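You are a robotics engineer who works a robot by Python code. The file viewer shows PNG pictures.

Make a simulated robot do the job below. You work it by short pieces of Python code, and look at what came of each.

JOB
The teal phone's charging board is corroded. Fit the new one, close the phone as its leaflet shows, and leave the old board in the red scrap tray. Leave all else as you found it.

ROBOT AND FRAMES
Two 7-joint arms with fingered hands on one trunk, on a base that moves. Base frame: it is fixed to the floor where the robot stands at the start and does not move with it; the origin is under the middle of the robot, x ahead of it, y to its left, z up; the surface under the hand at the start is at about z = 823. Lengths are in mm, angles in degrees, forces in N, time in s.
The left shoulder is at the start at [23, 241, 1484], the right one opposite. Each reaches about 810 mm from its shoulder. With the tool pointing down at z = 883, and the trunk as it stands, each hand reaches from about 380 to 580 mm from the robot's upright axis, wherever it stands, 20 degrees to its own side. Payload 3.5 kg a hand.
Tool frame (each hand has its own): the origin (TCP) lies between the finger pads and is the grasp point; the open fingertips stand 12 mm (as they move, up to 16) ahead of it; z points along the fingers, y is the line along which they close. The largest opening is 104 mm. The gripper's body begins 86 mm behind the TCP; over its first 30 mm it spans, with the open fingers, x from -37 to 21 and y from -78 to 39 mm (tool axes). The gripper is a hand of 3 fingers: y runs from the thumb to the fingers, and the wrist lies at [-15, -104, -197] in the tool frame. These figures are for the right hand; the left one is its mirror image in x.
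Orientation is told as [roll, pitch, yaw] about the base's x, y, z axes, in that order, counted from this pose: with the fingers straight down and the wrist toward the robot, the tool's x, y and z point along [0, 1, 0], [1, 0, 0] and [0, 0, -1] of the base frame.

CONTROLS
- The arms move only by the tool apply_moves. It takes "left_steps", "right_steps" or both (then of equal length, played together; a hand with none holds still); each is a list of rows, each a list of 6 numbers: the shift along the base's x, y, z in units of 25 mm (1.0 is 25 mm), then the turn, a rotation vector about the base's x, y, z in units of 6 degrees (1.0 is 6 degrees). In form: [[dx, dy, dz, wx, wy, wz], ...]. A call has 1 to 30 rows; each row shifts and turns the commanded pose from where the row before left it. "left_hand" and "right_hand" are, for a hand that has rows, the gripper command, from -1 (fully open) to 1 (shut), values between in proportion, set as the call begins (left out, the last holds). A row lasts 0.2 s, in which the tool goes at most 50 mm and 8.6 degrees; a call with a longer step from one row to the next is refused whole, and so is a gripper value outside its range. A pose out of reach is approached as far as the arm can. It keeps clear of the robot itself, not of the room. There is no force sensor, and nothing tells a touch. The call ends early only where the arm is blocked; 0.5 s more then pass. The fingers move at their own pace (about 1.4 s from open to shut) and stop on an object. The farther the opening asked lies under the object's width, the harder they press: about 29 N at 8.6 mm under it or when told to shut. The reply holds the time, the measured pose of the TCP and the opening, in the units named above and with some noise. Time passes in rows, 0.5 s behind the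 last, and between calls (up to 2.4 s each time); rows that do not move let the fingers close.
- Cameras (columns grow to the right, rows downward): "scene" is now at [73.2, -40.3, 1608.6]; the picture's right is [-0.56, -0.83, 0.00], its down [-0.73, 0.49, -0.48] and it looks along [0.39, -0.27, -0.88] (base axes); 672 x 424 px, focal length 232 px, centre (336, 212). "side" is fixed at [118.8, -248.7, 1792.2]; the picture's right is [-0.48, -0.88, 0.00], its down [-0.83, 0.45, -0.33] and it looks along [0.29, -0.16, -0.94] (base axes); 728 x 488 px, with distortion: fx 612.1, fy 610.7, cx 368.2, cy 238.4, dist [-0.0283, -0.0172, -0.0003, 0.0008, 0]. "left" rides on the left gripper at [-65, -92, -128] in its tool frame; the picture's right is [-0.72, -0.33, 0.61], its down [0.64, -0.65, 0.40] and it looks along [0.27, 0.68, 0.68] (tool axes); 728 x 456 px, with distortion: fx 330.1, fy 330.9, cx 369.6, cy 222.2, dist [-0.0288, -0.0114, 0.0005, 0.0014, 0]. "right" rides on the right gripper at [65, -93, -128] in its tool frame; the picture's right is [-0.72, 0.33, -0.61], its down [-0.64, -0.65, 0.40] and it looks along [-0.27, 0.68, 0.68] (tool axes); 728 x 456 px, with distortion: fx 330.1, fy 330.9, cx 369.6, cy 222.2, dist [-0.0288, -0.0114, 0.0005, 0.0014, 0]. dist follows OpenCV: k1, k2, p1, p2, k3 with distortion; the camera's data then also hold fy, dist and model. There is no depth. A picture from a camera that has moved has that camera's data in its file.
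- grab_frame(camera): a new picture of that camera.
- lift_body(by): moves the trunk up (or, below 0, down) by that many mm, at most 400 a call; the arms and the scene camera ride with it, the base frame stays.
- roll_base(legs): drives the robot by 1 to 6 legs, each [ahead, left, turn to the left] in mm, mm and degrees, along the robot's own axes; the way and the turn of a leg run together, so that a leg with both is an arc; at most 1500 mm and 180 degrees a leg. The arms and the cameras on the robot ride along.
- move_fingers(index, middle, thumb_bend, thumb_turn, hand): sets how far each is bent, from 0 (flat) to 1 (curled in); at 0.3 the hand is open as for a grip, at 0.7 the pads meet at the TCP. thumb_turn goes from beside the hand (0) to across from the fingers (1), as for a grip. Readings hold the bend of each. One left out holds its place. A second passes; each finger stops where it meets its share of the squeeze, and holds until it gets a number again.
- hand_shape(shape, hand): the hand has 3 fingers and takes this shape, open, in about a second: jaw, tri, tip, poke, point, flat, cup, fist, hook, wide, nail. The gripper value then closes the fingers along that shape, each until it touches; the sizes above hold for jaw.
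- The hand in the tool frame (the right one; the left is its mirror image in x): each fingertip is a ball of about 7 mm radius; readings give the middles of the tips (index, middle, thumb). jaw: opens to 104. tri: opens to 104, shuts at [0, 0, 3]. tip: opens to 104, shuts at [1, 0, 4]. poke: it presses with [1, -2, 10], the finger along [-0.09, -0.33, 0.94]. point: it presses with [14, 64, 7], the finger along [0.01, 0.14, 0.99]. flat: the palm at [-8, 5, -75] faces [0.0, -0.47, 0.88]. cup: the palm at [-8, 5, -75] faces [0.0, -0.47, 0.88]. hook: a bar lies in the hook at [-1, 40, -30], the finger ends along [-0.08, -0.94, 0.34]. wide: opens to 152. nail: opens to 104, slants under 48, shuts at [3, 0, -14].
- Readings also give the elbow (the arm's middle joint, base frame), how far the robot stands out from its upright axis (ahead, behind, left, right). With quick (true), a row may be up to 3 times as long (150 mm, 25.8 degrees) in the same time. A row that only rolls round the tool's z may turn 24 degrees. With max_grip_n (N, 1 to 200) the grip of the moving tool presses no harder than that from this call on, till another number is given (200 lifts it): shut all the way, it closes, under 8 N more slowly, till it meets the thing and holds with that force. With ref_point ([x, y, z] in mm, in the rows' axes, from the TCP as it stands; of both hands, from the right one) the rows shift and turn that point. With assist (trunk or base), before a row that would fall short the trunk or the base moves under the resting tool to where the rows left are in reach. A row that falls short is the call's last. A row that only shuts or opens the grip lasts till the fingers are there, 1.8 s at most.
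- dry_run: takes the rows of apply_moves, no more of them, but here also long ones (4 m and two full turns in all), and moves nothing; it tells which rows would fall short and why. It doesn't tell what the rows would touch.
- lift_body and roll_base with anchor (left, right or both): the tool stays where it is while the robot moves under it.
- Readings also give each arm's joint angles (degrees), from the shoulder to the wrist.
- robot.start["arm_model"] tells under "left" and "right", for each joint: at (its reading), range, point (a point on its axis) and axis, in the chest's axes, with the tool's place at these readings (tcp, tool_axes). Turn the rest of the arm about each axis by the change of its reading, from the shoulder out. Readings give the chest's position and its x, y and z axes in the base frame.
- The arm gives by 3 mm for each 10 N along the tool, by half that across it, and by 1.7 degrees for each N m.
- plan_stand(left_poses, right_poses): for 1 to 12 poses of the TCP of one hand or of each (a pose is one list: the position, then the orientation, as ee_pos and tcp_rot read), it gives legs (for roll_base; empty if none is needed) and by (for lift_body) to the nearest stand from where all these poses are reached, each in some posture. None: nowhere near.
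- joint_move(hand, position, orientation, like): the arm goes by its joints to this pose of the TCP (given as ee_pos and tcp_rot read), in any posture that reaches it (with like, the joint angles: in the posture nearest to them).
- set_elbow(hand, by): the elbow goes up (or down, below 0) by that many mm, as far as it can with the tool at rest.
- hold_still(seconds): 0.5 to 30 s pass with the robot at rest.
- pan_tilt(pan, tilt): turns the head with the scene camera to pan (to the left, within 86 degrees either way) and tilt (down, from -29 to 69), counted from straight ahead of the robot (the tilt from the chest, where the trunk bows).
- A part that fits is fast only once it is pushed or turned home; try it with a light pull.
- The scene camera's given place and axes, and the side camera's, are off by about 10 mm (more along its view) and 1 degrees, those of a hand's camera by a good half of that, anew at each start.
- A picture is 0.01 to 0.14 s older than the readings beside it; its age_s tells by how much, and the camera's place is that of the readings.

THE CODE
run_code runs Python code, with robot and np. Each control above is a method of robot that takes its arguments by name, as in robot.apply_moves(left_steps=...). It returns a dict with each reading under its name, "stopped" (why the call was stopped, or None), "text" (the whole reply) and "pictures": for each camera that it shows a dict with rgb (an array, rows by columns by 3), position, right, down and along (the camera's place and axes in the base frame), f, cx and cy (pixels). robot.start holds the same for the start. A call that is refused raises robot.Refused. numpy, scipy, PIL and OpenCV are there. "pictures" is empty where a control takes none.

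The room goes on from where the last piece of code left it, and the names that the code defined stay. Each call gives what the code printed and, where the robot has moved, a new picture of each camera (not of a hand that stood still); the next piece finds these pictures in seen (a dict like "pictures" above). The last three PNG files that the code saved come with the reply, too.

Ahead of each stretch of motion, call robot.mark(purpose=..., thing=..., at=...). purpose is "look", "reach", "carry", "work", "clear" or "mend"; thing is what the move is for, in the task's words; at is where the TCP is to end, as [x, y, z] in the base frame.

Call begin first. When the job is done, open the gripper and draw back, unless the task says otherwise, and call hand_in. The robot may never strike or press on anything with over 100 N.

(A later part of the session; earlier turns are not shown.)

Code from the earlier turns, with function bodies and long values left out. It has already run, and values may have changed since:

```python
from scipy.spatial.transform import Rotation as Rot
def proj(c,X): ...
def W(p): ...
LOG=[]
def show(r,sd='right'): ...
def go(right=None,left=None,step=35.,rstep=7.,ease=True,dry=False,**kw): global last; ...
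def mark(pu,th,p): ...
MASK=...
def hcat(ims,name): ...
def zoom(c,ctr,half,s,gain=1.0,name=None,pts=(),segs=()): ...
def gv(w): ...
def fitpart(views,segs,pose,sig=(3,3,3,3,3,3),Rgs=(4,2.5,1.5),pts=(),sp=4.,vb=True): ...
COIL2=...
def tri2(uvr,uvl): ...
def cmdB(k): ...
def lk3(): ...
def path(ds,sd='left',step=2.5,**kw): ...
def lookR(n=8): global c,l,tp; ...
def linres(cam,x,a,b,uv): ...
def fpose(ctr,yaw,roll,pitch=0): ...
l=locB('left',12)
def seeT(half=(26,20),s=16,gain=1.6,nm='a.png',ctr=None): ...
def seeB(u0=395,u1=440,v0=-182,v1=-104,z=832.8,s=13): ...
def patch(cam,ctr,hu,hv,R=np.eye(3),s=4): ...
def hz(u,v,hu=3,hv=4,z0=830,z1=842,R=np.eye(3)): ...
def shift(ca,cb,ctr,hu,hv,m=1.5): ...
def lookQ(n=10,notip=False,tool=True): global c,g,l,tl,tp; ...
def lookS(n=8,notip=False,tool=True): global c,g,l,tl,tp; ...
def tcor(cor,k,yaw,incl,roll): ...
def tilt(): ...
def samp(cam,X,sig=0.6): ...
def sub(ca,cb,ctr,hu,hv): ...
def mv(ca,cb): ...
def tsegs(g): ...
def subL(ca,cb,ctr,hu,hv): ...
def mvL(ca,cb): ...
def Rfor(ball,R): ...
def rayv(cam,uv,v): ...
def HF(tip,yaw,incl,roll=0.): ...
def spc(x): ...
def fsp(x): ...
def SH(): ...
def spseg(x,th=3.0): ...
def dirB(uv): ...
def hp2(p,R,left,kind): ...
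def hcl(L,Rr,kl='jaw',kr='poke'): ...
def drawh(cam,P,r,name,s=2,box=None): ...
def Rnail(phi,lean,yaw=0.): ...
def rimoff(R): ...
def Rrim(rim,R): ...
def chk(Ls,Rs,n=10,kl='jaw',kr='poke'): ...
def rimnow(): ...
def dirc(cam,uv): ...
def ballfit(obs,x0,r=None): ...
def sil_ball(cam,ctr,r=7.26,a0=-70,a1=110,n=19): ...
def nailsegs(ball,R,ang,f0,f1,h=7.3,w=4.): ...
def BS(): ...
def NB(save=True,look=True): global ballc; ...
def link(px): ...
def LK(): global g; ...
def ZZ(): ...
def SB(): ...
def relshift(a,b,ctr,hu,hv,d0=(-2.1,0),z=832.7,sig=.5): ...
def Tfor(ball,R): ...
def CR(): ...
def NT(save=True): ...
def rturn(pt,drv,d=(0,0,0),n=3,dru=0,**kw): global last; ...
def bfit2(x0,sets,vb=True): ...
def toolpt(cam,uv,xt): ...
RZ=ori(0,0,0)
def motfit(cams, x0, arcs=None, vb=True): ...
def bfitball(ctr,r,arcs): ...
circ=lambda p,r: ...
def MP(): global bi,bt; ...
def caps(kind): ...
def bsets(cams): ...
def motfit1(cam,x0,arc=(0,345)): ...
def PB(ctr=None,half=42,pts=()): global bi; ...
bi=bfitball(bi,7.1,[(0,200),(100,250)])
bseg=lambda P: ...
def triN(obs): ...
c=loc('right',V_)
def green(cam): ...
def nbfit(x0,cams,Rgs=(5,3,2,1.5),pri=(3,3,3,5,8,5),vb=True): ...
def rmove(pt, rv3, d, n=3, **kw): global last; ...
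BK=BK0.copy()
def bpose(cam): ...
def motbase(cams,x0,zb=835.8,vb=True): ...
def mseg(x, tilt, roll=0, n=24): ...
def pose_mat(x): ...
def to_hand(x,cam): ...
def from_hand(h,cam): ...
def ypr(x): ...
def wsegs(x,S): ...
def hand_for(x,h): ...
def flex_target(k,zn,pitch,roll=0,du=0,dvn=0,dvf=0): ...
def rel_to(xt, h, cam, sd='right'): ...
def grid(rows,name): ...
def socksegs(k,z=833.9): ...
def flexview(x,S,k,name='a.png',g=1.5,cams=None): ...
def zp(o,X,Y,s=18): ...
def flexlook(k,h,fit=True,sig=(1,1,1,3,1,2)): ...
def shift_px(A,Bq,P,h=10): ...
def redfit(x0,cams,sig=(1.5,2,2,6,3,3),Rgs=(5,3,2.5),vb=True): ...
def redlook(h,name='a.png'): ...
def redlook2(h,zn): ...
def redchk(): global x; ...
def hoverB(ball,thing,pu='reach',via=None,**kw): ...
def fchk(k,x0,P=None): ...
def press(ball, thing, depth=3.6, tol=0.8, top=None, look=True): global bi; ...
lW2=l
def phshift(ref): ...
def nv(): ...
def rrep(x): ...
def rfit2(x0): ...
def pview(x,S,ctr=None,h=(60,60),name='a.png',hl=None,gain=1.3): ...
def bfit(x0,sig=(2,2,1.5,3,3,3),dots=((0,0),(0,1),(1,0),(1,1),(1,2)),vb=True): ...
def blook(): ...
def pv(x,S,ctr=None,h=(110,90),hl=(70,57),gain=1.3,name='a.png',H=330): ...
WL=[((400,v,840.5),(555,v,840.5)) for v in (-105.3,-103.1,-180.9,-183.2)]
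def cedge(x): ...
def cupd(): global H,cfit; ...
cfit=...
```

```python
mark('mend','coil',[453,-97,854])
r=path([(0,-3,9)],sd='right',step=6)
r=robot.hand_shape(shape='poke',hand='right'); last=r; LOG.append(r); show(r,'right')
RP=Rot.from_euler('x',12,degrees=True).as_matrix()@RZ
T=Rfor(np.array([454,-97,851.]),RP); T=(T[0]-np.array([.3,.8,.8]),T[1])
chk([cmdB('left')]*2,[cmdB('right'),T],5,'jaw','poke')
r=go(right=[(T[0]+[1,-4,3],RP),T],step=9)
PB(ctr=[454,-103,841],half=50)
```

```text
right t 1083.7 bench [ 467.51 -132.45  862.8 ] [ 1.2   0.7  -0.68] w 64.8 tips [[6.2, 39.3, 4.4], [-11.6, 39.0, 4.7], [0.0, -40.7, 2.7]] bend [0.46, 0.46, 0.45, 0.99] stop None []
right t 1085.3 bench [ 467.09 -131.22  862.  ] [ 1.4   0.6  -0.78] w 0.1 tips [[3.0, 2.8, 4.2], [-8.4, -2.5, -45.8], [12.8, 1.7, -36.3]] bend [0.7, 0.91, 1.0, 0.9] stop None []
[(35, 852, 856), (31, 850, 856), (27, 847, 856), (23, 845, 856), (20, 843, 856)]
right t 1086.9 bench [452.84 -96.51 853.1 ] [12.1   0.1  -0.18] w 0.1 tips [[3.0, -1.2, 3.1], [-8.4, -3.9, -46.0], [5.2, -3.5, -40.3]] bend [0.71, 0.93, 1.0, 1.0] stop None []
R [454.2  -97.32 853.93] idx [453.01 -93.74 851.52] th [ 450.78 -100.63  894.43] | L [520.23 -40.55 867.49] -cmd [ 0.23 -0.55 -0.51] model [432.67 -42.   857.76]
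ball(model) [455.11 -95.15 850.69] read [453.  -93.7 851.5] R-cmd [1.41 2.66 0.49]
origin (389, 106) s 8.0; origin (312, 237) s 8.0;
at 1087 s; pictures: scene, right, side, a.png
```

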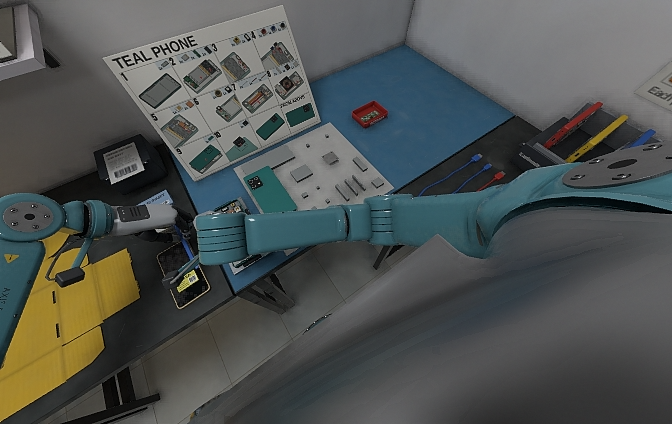

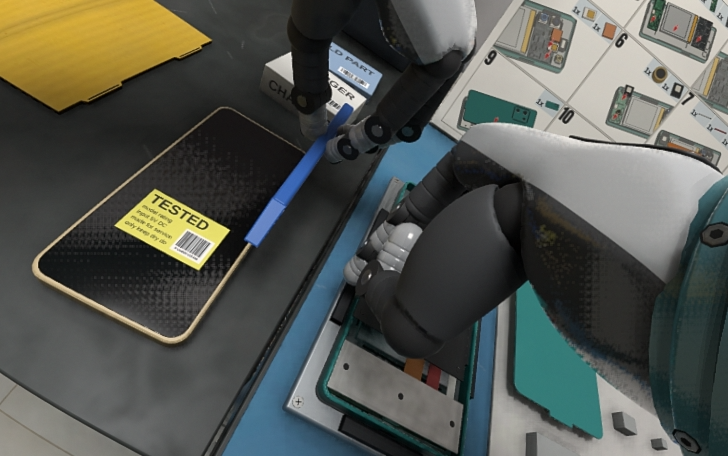

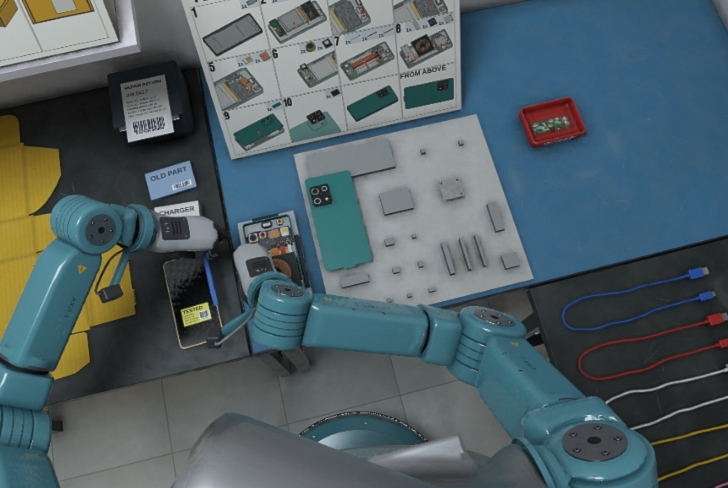

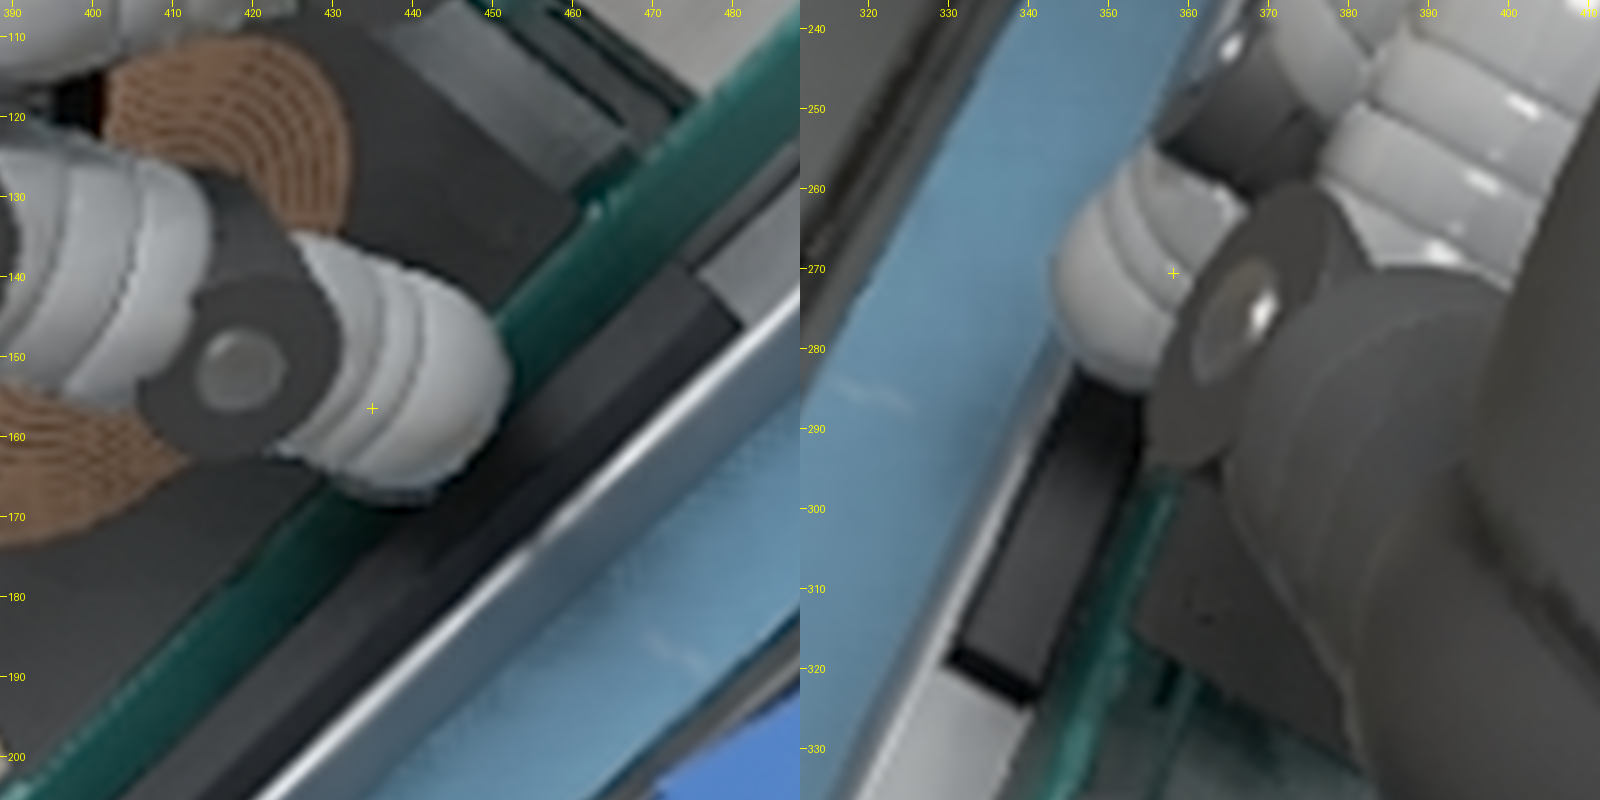

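```python
def circ(pts):
    P=np.array(pts,float); A=np.c_[2*P,np.ones(len(P))]; s=np.linalg.lstsq(A,(P**2).sum(1),rcond=None)[0]; return s[:2],np.sqrt(s[2]+s[:2]@s[:2])
cl_=circ(np.array([(420,272),(465,297),(497,335),(511,375),(500,420),(470,462),(430,487)])/8+[389,106]-.5)
cr_=circ(np.array([(1115,168),(1075,205),(1055,245),(1052,285),(1062,330),(1095,372),(1140,392)])/8-[100,0]+[312,237]-.5)
print(cl_,cr_)
try: print(tri2(l,cl_[0],c,cr_[0]))
except Exception as e: print(e)
print(proj(l,W(bi[None])),proj(c,W(bi[None])))
```

```text
(array([438.27, 153.13]), np.float64(13.728855111666297)) (array([358.  , 271.04]), np.float64(15.170786295977386))
tri2() takes 2 positional arguments but 4 were given
[[435.1  156.57]] [[358.19 270.75]]
at 1087 s; pictures: none, as the robot has not moved
```

```python
print(tri2(cr_[0],cl_[0])); print(tri2([356.5,272],cl_[0]))
```

```text
(array([452.95, -94.31, 852.38]), [0.69, 0.69])
(array([452.66, -94.15, 852.03]), [0.22, 0.22])
at 1087 s; pictures: none, as the robot has not moved
```

```python
r=path([(0.8,-3,-5)],sd='right',step=2.5)
PB(ctr=[454,-103,841],half=50)
```

```text
right t 1087.8 bench [ 454.5  -100.83  848.5 ] [12.1   0.1  -0.18] w 0.1 tips [[2.9, 0.3, 3.5], [-8.4, -3.9, -46.0], [5.2, -3.5, -40.3]] bend [0.71, 0.93, 1.0, 1.0] stop None []
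R [ 454.62 -101.46  848.4 ] idx [454.93 -97.9  845.58] th [ 451.13 -104.75  888.9 ] | L [520.16 -40.66 867.53] -cmd [ 0.16 -0.66 -0.47] model [432.6 -42.1 857.8]
ball(model) [455.53 -99.28 845.16] read [454.9 -97.9 845.6] R-cmd [ 1.03  1.52 -0.04]
origin (389, 107) s 8.0; origin (310, 230) s 8.0;
at 1088 s; pictures: scene, right, side, a.png
```

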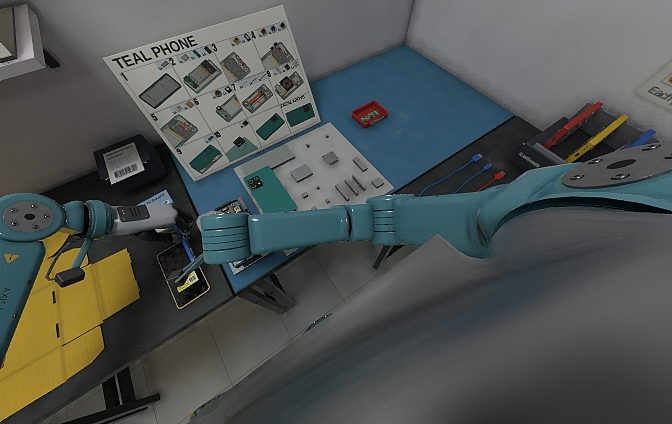

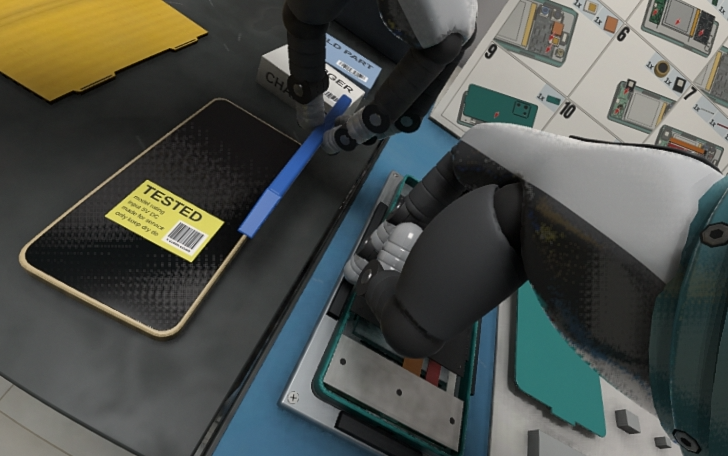

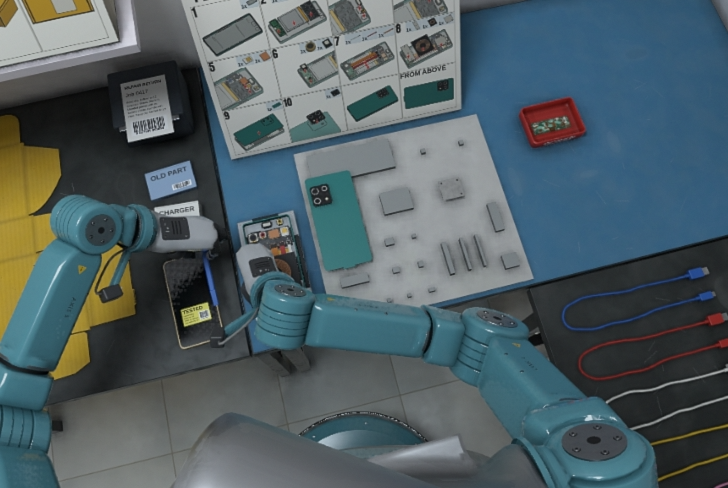

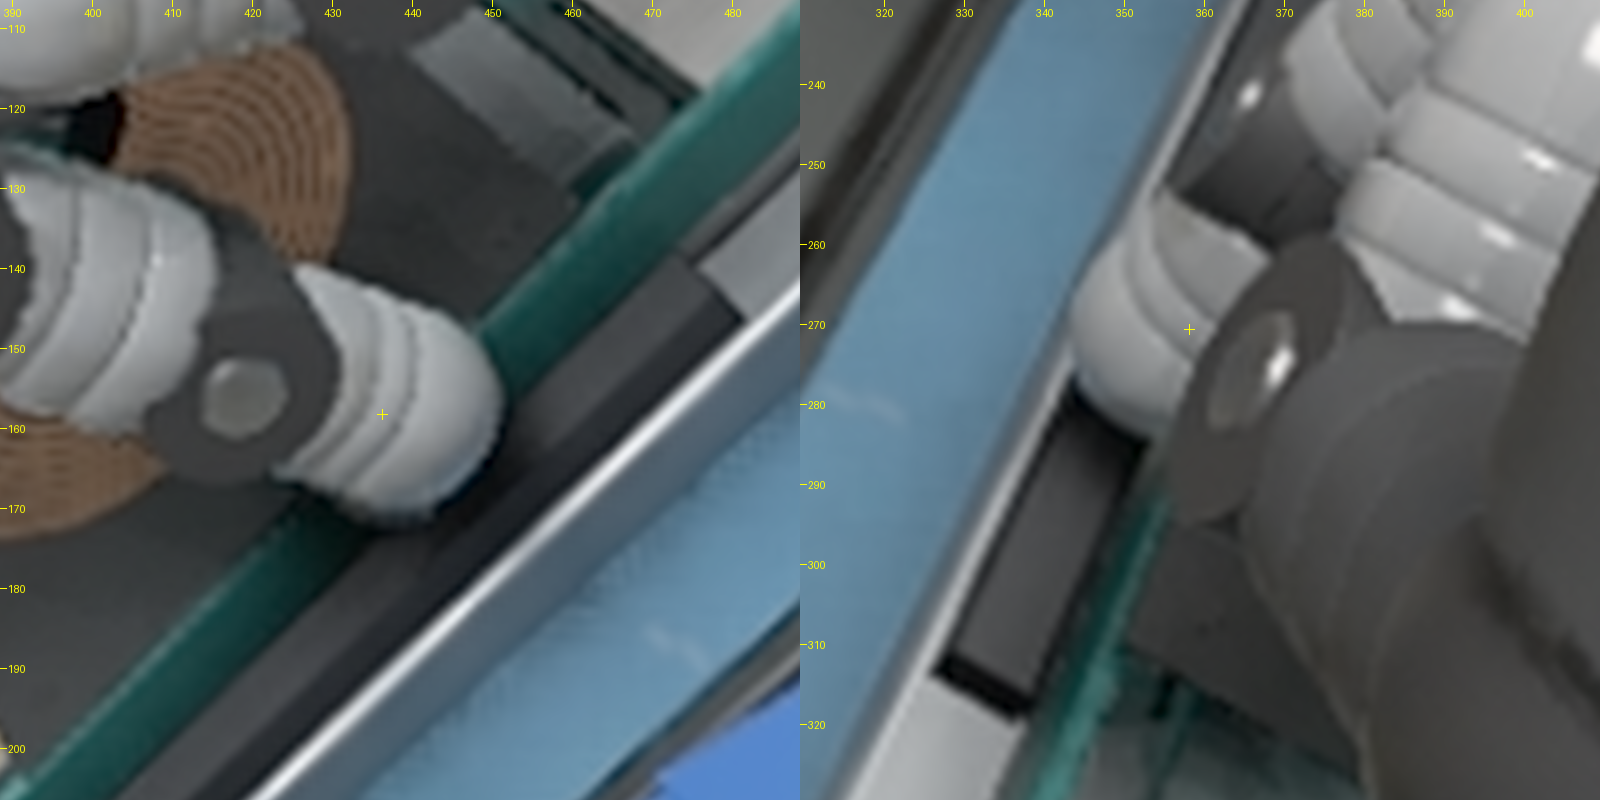

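```python
r=path([(0.1,-1.8,1.2),(1.4,-3.0,0.1)],sd='right',step=1.2)
PB(ctr=[454,-103,841],half=50)
cfit=fitpart([(c,MASK['right']),(l,MASK['left'])],COIL2,fpose([466.5,-142.5,839],0,1,0),sig=(2,2,2,3,3,3),Rgs=(5,4,2.5,1.5)); print(ypr(cfit)); cedge(cfit)
pv(cfit,COIL2,gain=1.5,hl=(90,74),name='b.png')
```

```text
right t 1089.3 bench [ 454.05 -102.29  850.1 ] [12.4   0.   -0.08] w 0.1 tips [[2.2, 0.3, 2.8], [-8.4, -3.9, -46.0], [5.2, -3.5, -40.3]] bend [0.71, 0.93, 1.0, 1.0] stop None []
R [ 454.46 -102.93  850.98] idx [ 454.76 -100.18  848.72] th [ 451.   -106.52  891.46] | L [520.41 -39.99 867.43] -cmd [ 0.41  0.01 -0.57] model [432.85 -41.39 857.73]
ball(model) [ 455.37 -100.72  847.76] read [ 454.8 -100.2  848.7] R-cmd [-0.63  4.85  1.24]
origin (389, 106) s 8.0; origin (306, 230) s 8.0; pose [ 465.86 -142.2   840.16    2.43    0.09    0.19] n [21, 123] med 0.23 sd [0.04 0.1  0.1  0.11 0.17 0.13]
[0.19 0.09 2.43]
bottom corners [[435.93, -179.46, 837.13], [496.03, -179.25, 837.04], [435.68, -105.03, 840.29], [495.78, -104.82, 840.2]]
origin (310, 66) s 4.45945945945946; origin (308, 209) s 3.6666666666666665;
at 1089 s; pictures: scene, side, a.png, b.png
```

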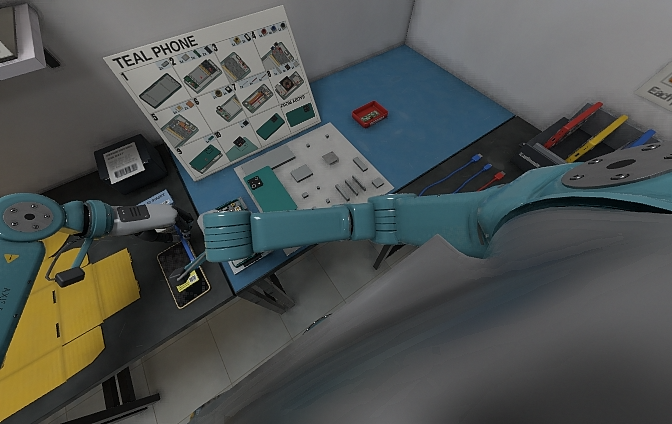

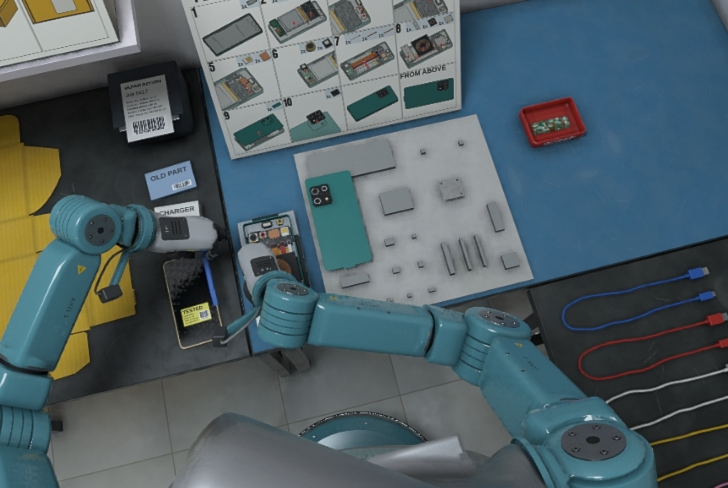

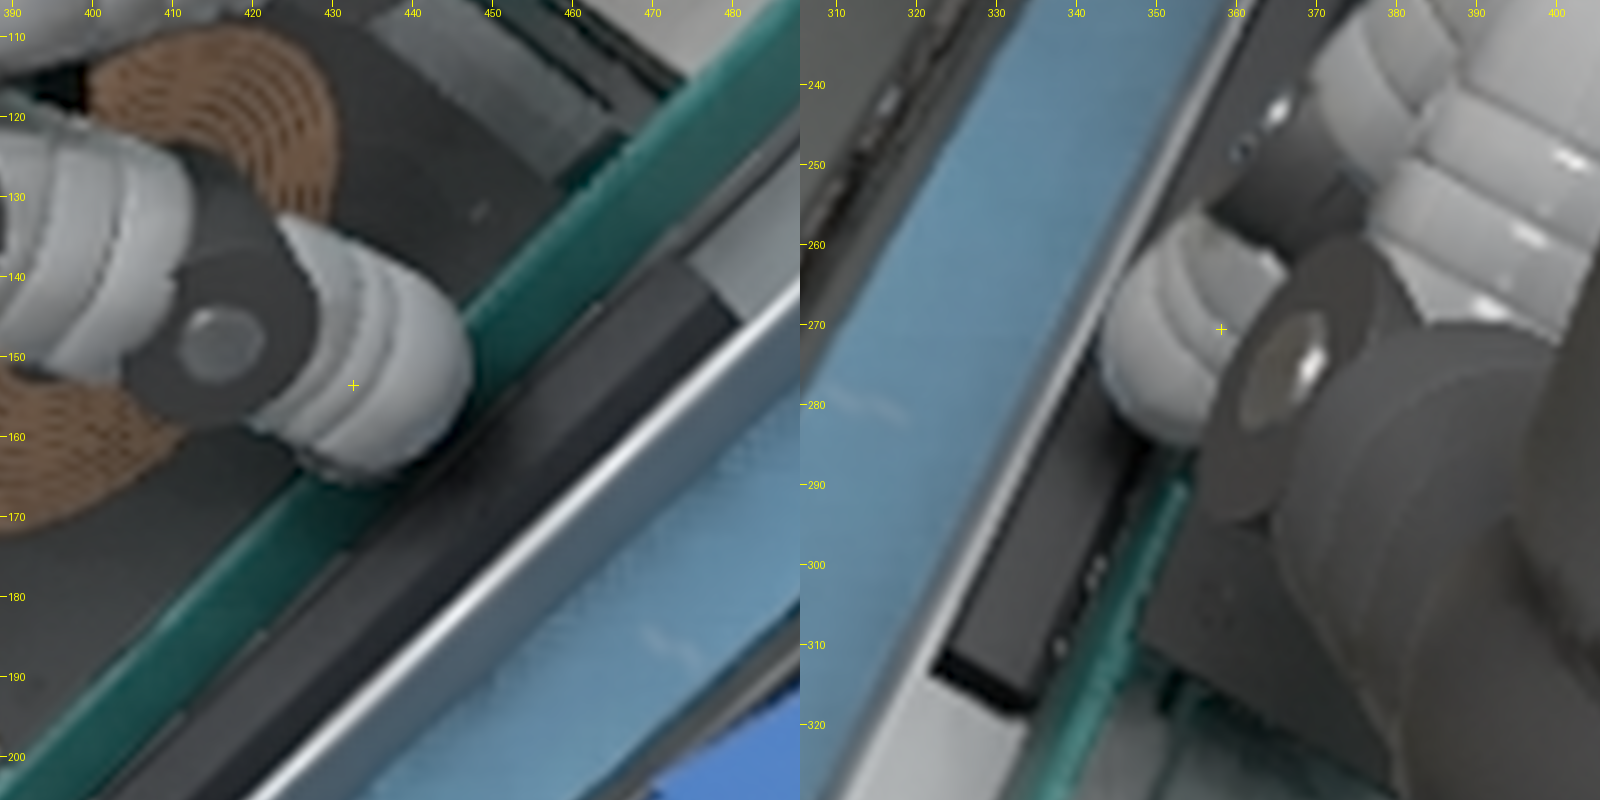

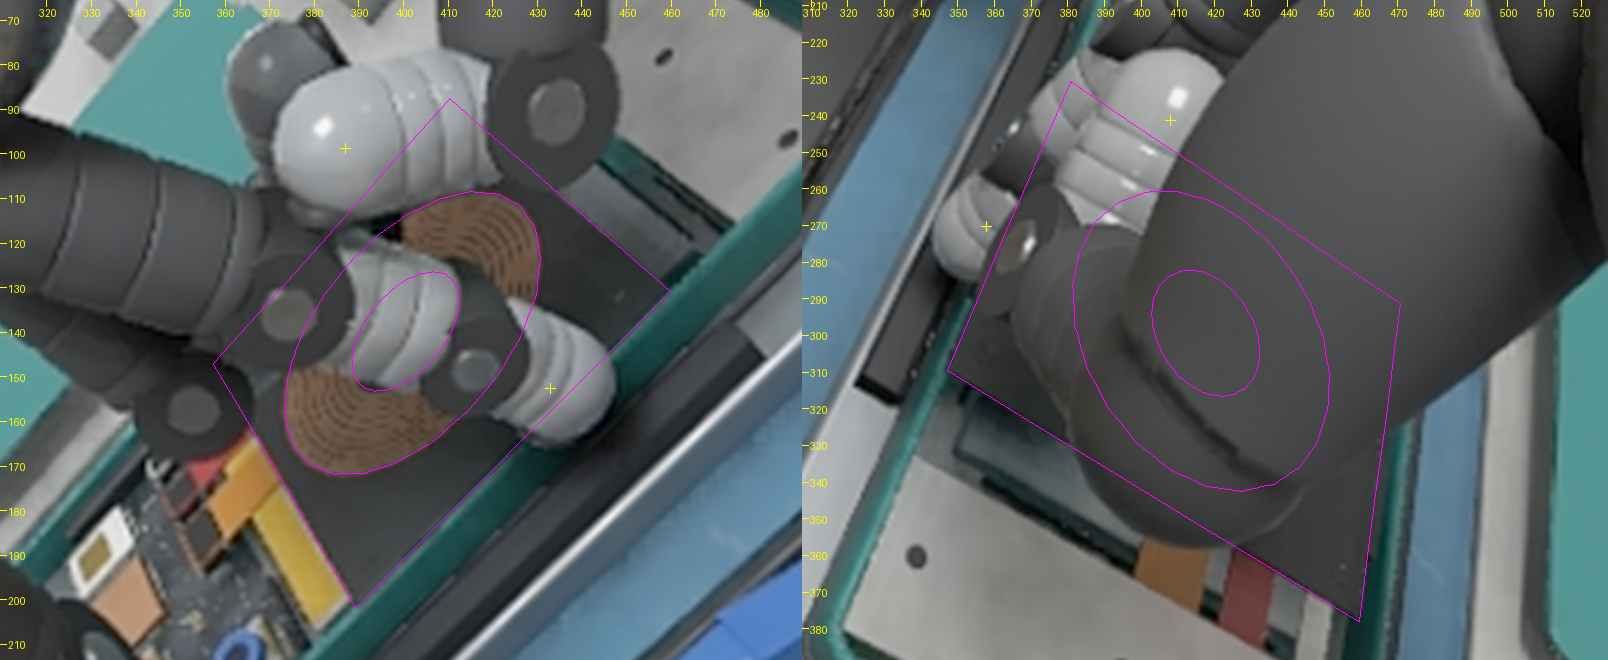

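```python
r=path([(-0.5,3,0),(0,3,3)],sd='right',step=2.5)
PB(ctr=[454,-103,841],half=50)
cfit=fitpart([(c,MASK['right']),(l,MASK['left'])],COIL2,cfit,sig=(2,2,2,3,3,3),Rgs=(5,4,2.5,1.5)); print(ypr(cfit)); cedge(cfit)
phshift(lW2)
hcat([zoom(l,[420,-105,840],(50,45),8,gain=1.6,segs=WL),zoom(l,[510,-105,840],(50,45),8,gain=1.6,segs=WL)],'b.png')
hcat([zoom(c,[420,-105,840],(50,45),8,gain=1.6,segs=WL),zoom(c,[420,-180,840],(50,45),8,gain=1.6,segs=WL)],'c.png')
```

```text
right t 1090.5 bench [ 455.24 -100.12  853.1 ] [12.1   0.1  -0.18] w 0.1 tips [[2.3, 0.2, 3.3], [-8.4, -3.9, -46.0], [5.2, -3.5, -40.3]] bend [0.71, 0.93, 1.0, 1.0] stop None []
R [ 454.9  -100.18  853.43] idx [455.1  -97.24 850.68] th [ 451.51 -103.49  893.94] | L [520.09 -40.51 867.91] -cmd [ 0.09 -0.51 -0.09] model [432.56 -41.98 858.  ]
ball(model) [455.81 -98.   850.19] read [455.1 -97.2 850.7] R-cmd [0.31 1.6  0.69]
origin (389, 107) s 8.0; origin (308, 235) s 8.0; pose [ 466.48 -142.95  839.42    0.92   -0.23   -0.45] n [27, 111] med 0.24 sd [0.04 0.13 0.11 0.11 0.19 0.14]
[-0.45 -0.23  0.92]
bottom corners [[436.15, -179.94, 837.21], [496.24, -180.41, 837.44], [436.73, -105.45, 838.4], [496.83, -105.92, 838.64]]
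phone shift px [(array([5., 5.]), 0.36), (array([ 0.4, -0.6]), 0.97), (array([4.2, 4.8]), 0.34), (array([-0.6,  0.4]), 1.0)]
origin (432, 67) s 8; origin (326, 173) s 8; origin (287, 297) s 8; origin (409, 366) s 8;
at 1090 s; pictures: scene, side, a.png, b.png, c.png
```

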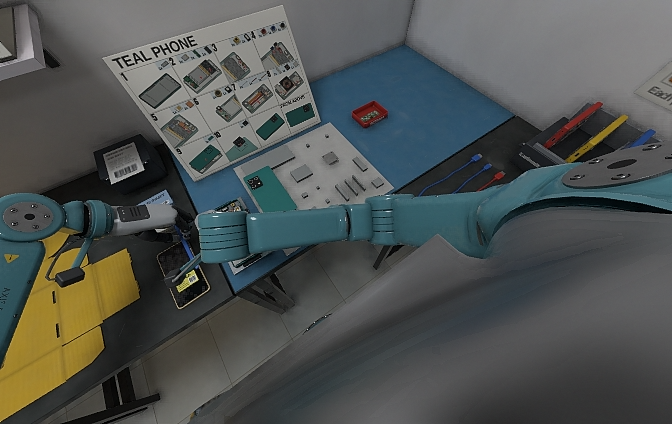

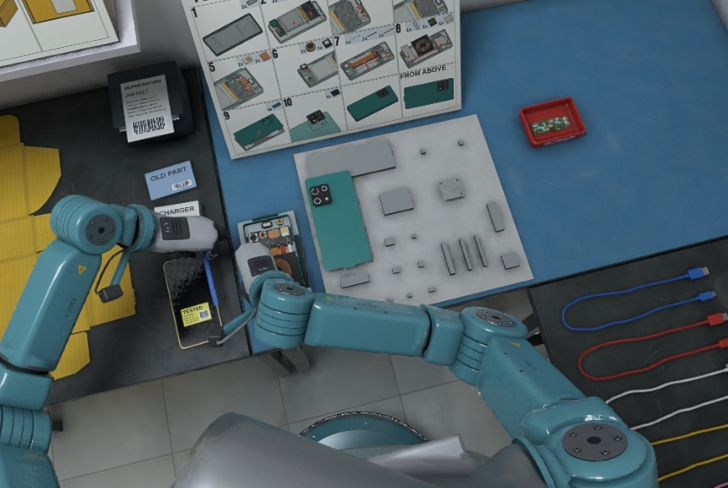

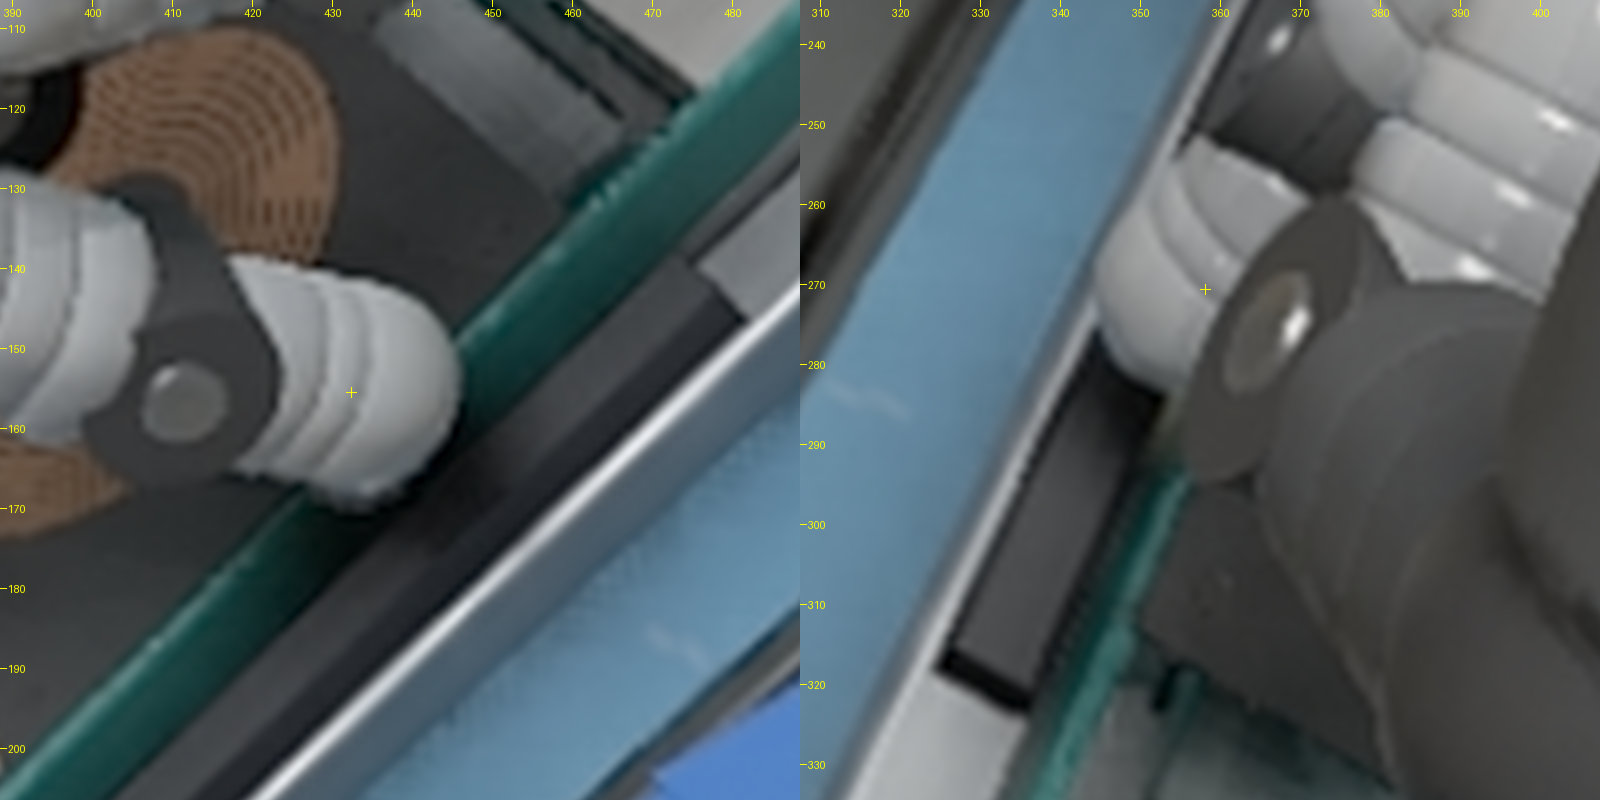

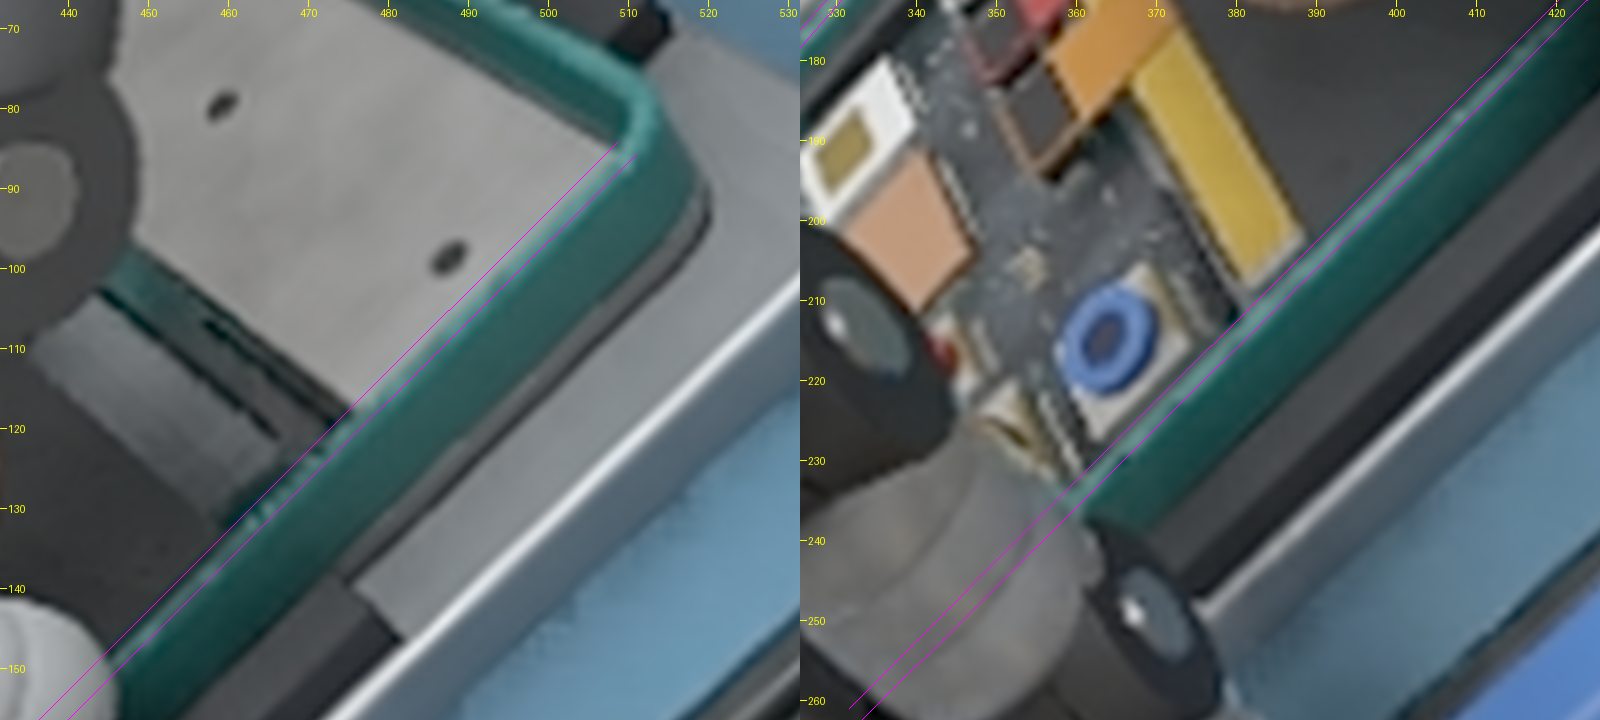

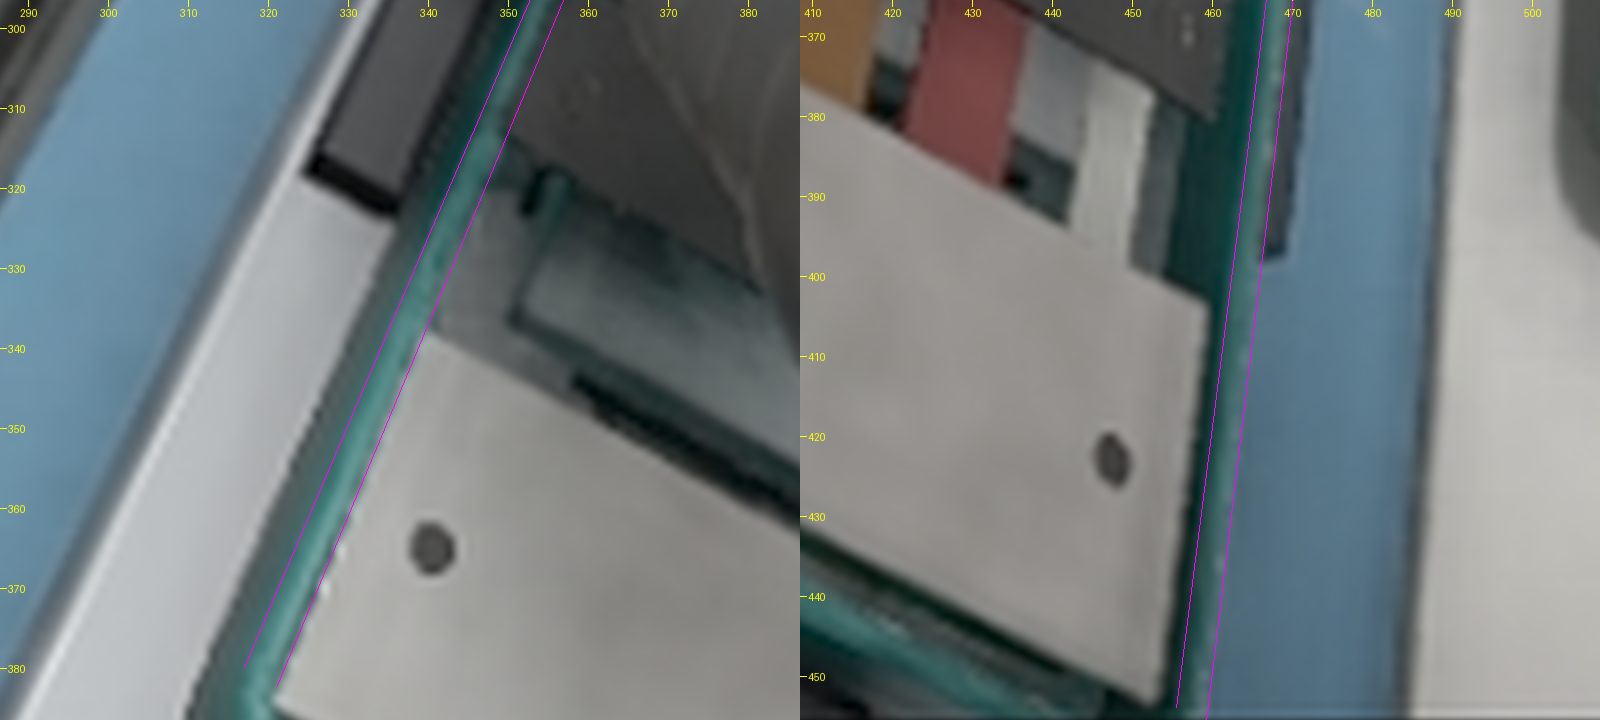

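```python
r=hoverB([467,-143,853],'coil',via=[(2,-8,6)],step=12,off=np.array([.3,.6,.6]))
lookS(tool=False)
COILN=[s for s in COIL2 if not (s[0][1]>37 and s[1][1]>37)]
cfit=fitpart([(c,MASK['right']),(l,MASK['left'])],COILN,fpose([466.5,-143.1,838.6],0,0,0),sig=(2,2,2,3,3,3),Rgs=(4,2.5,1.5)); print(ypr(cfit)); cedge(cfit)
pv(cfit,COIL2,gain=1.7,hl=(90,74),h=(100,90),H=400)
```

```text
right t 1092.2 bench [ 466.14 -142.12  853.7 ] [ 0.1   0.2  -0.18] w 0.1 tips [[2.6, 0.1, 3.4], [-8.4, -3.9, -46.0], [5.2, -3.5, -40.3]] bend [0.71, 0.93, 1.0, 1.0] stop None []
R [ 465.81 -142.86  854.51] idx [ 465.91 -140.26  851.11] th [ 462.4  -137.68  894.82] | L [520.07 -40.44 867.7 ] -cmd [ 0.07 -0.44 -0.3 ] model [432.54 -41.91 857.78]
pose [ 466.39 -142.2   839.95    1.77   -0.27   -0.25] n [88, 146] med 0.20 sd [0.03 0.05 0.05 0.11 0.11 0.1 ]
[-0.25 -0.27  1.77]
bottom corners [[436.18, -179.25, 837.16], [496.28, -179.52, 837.44], [436.5, -104.79, 839.46], [496.6, -105.05, 839.74]]
origin (310, 67) s 5.405405405405405; origin (248, 188) s 4.444444444444445;
at 1092 s; pictures: scene, right, side, a.png
```

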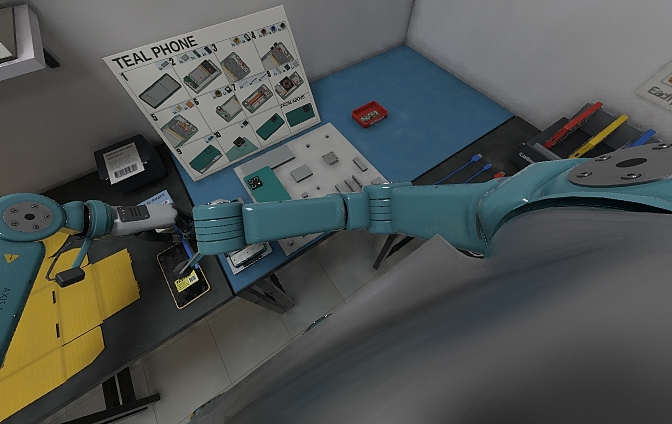

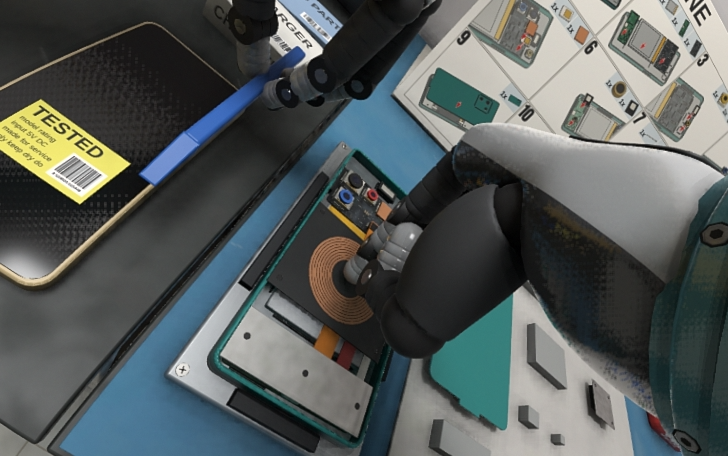

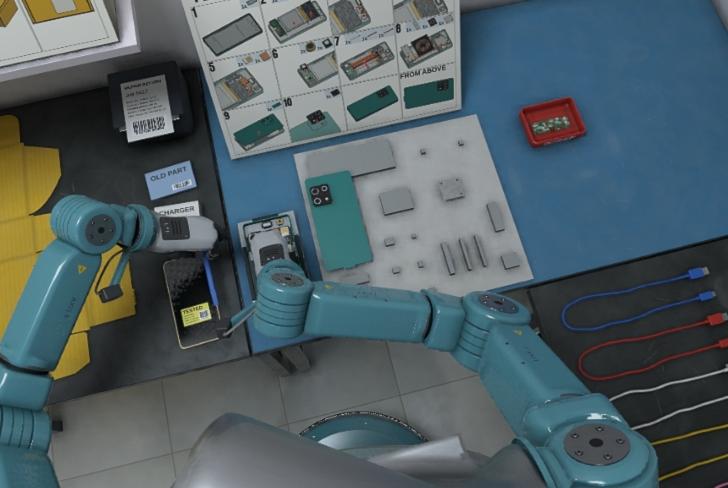

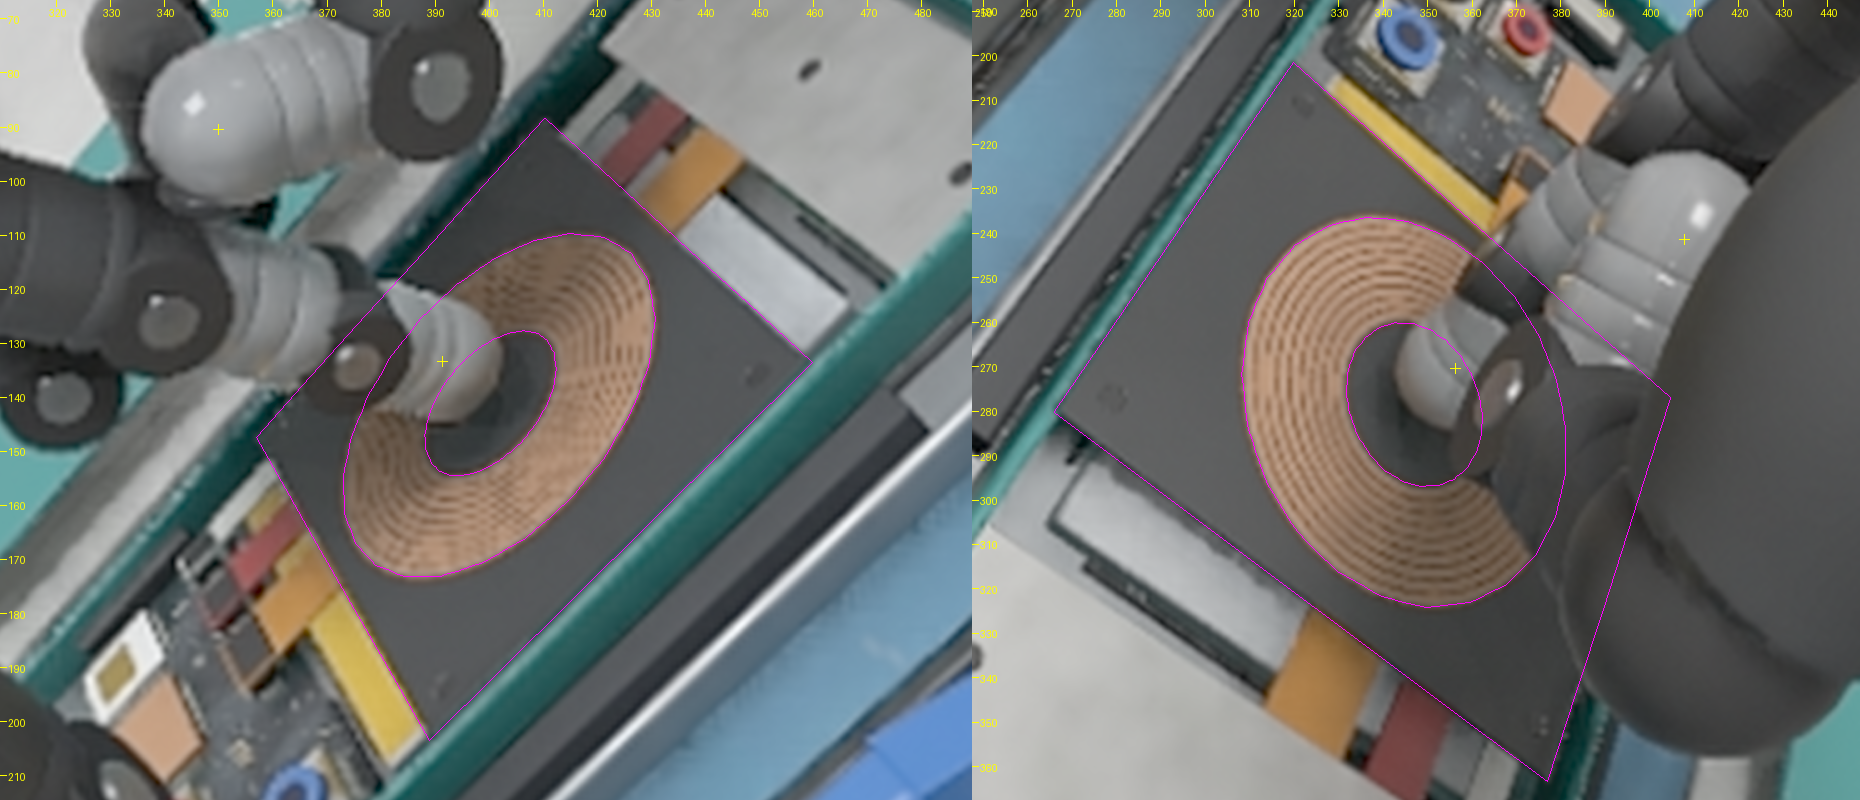

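```python
BK2=np.array([2.4,0.2,3.35])
def ballnow(): return c['tcp']+c['Rt']@BK2
d=np.array([429.2,-113.2,848.6])-ballnow(); mark('mend','coil',c['tcp']+d)
r=path([d*[.85,.85,-.3],d*[.15,.15,1.3]],sd='right',step=11)
PB(ctr=[432,-113,840],half=45,pts=[ballnow()]); print(ballnow())
```

```text
right t 1093.6 bench [ 429.05 -112.94  850.4 ] [-0.    0.1  -0.18] w 0.1 tips [[2.6, 0.1, 3.4], [-8.4, -3.9, -46.0], [5.2, -3.5, -40.3]] bend [0.71, 0.93, 1.0, 1.0] stop None []
R [ 428.93 -115.03  851.12] idx [ 429.04 -112.43  847.72] th [ 425.45 -109.83  891.42] | L [519.99 -40.39 867.89] -cmd [-0.01 -0.39 -0.11] model [432.46 -41.83 857.97]
ball(model) [ 429.84 -113.58  847.5 ] read [ 429.  -112.4  847.7] R-cmd [-0.05  2.76 -2.34]
origin (414, 77) s 8.88888888888889; origin (306, 226) s 8.88888888888889; [ 429.13 -112.63  847.77]
at 1094 s; pictures: scene, right, side, a.png
```

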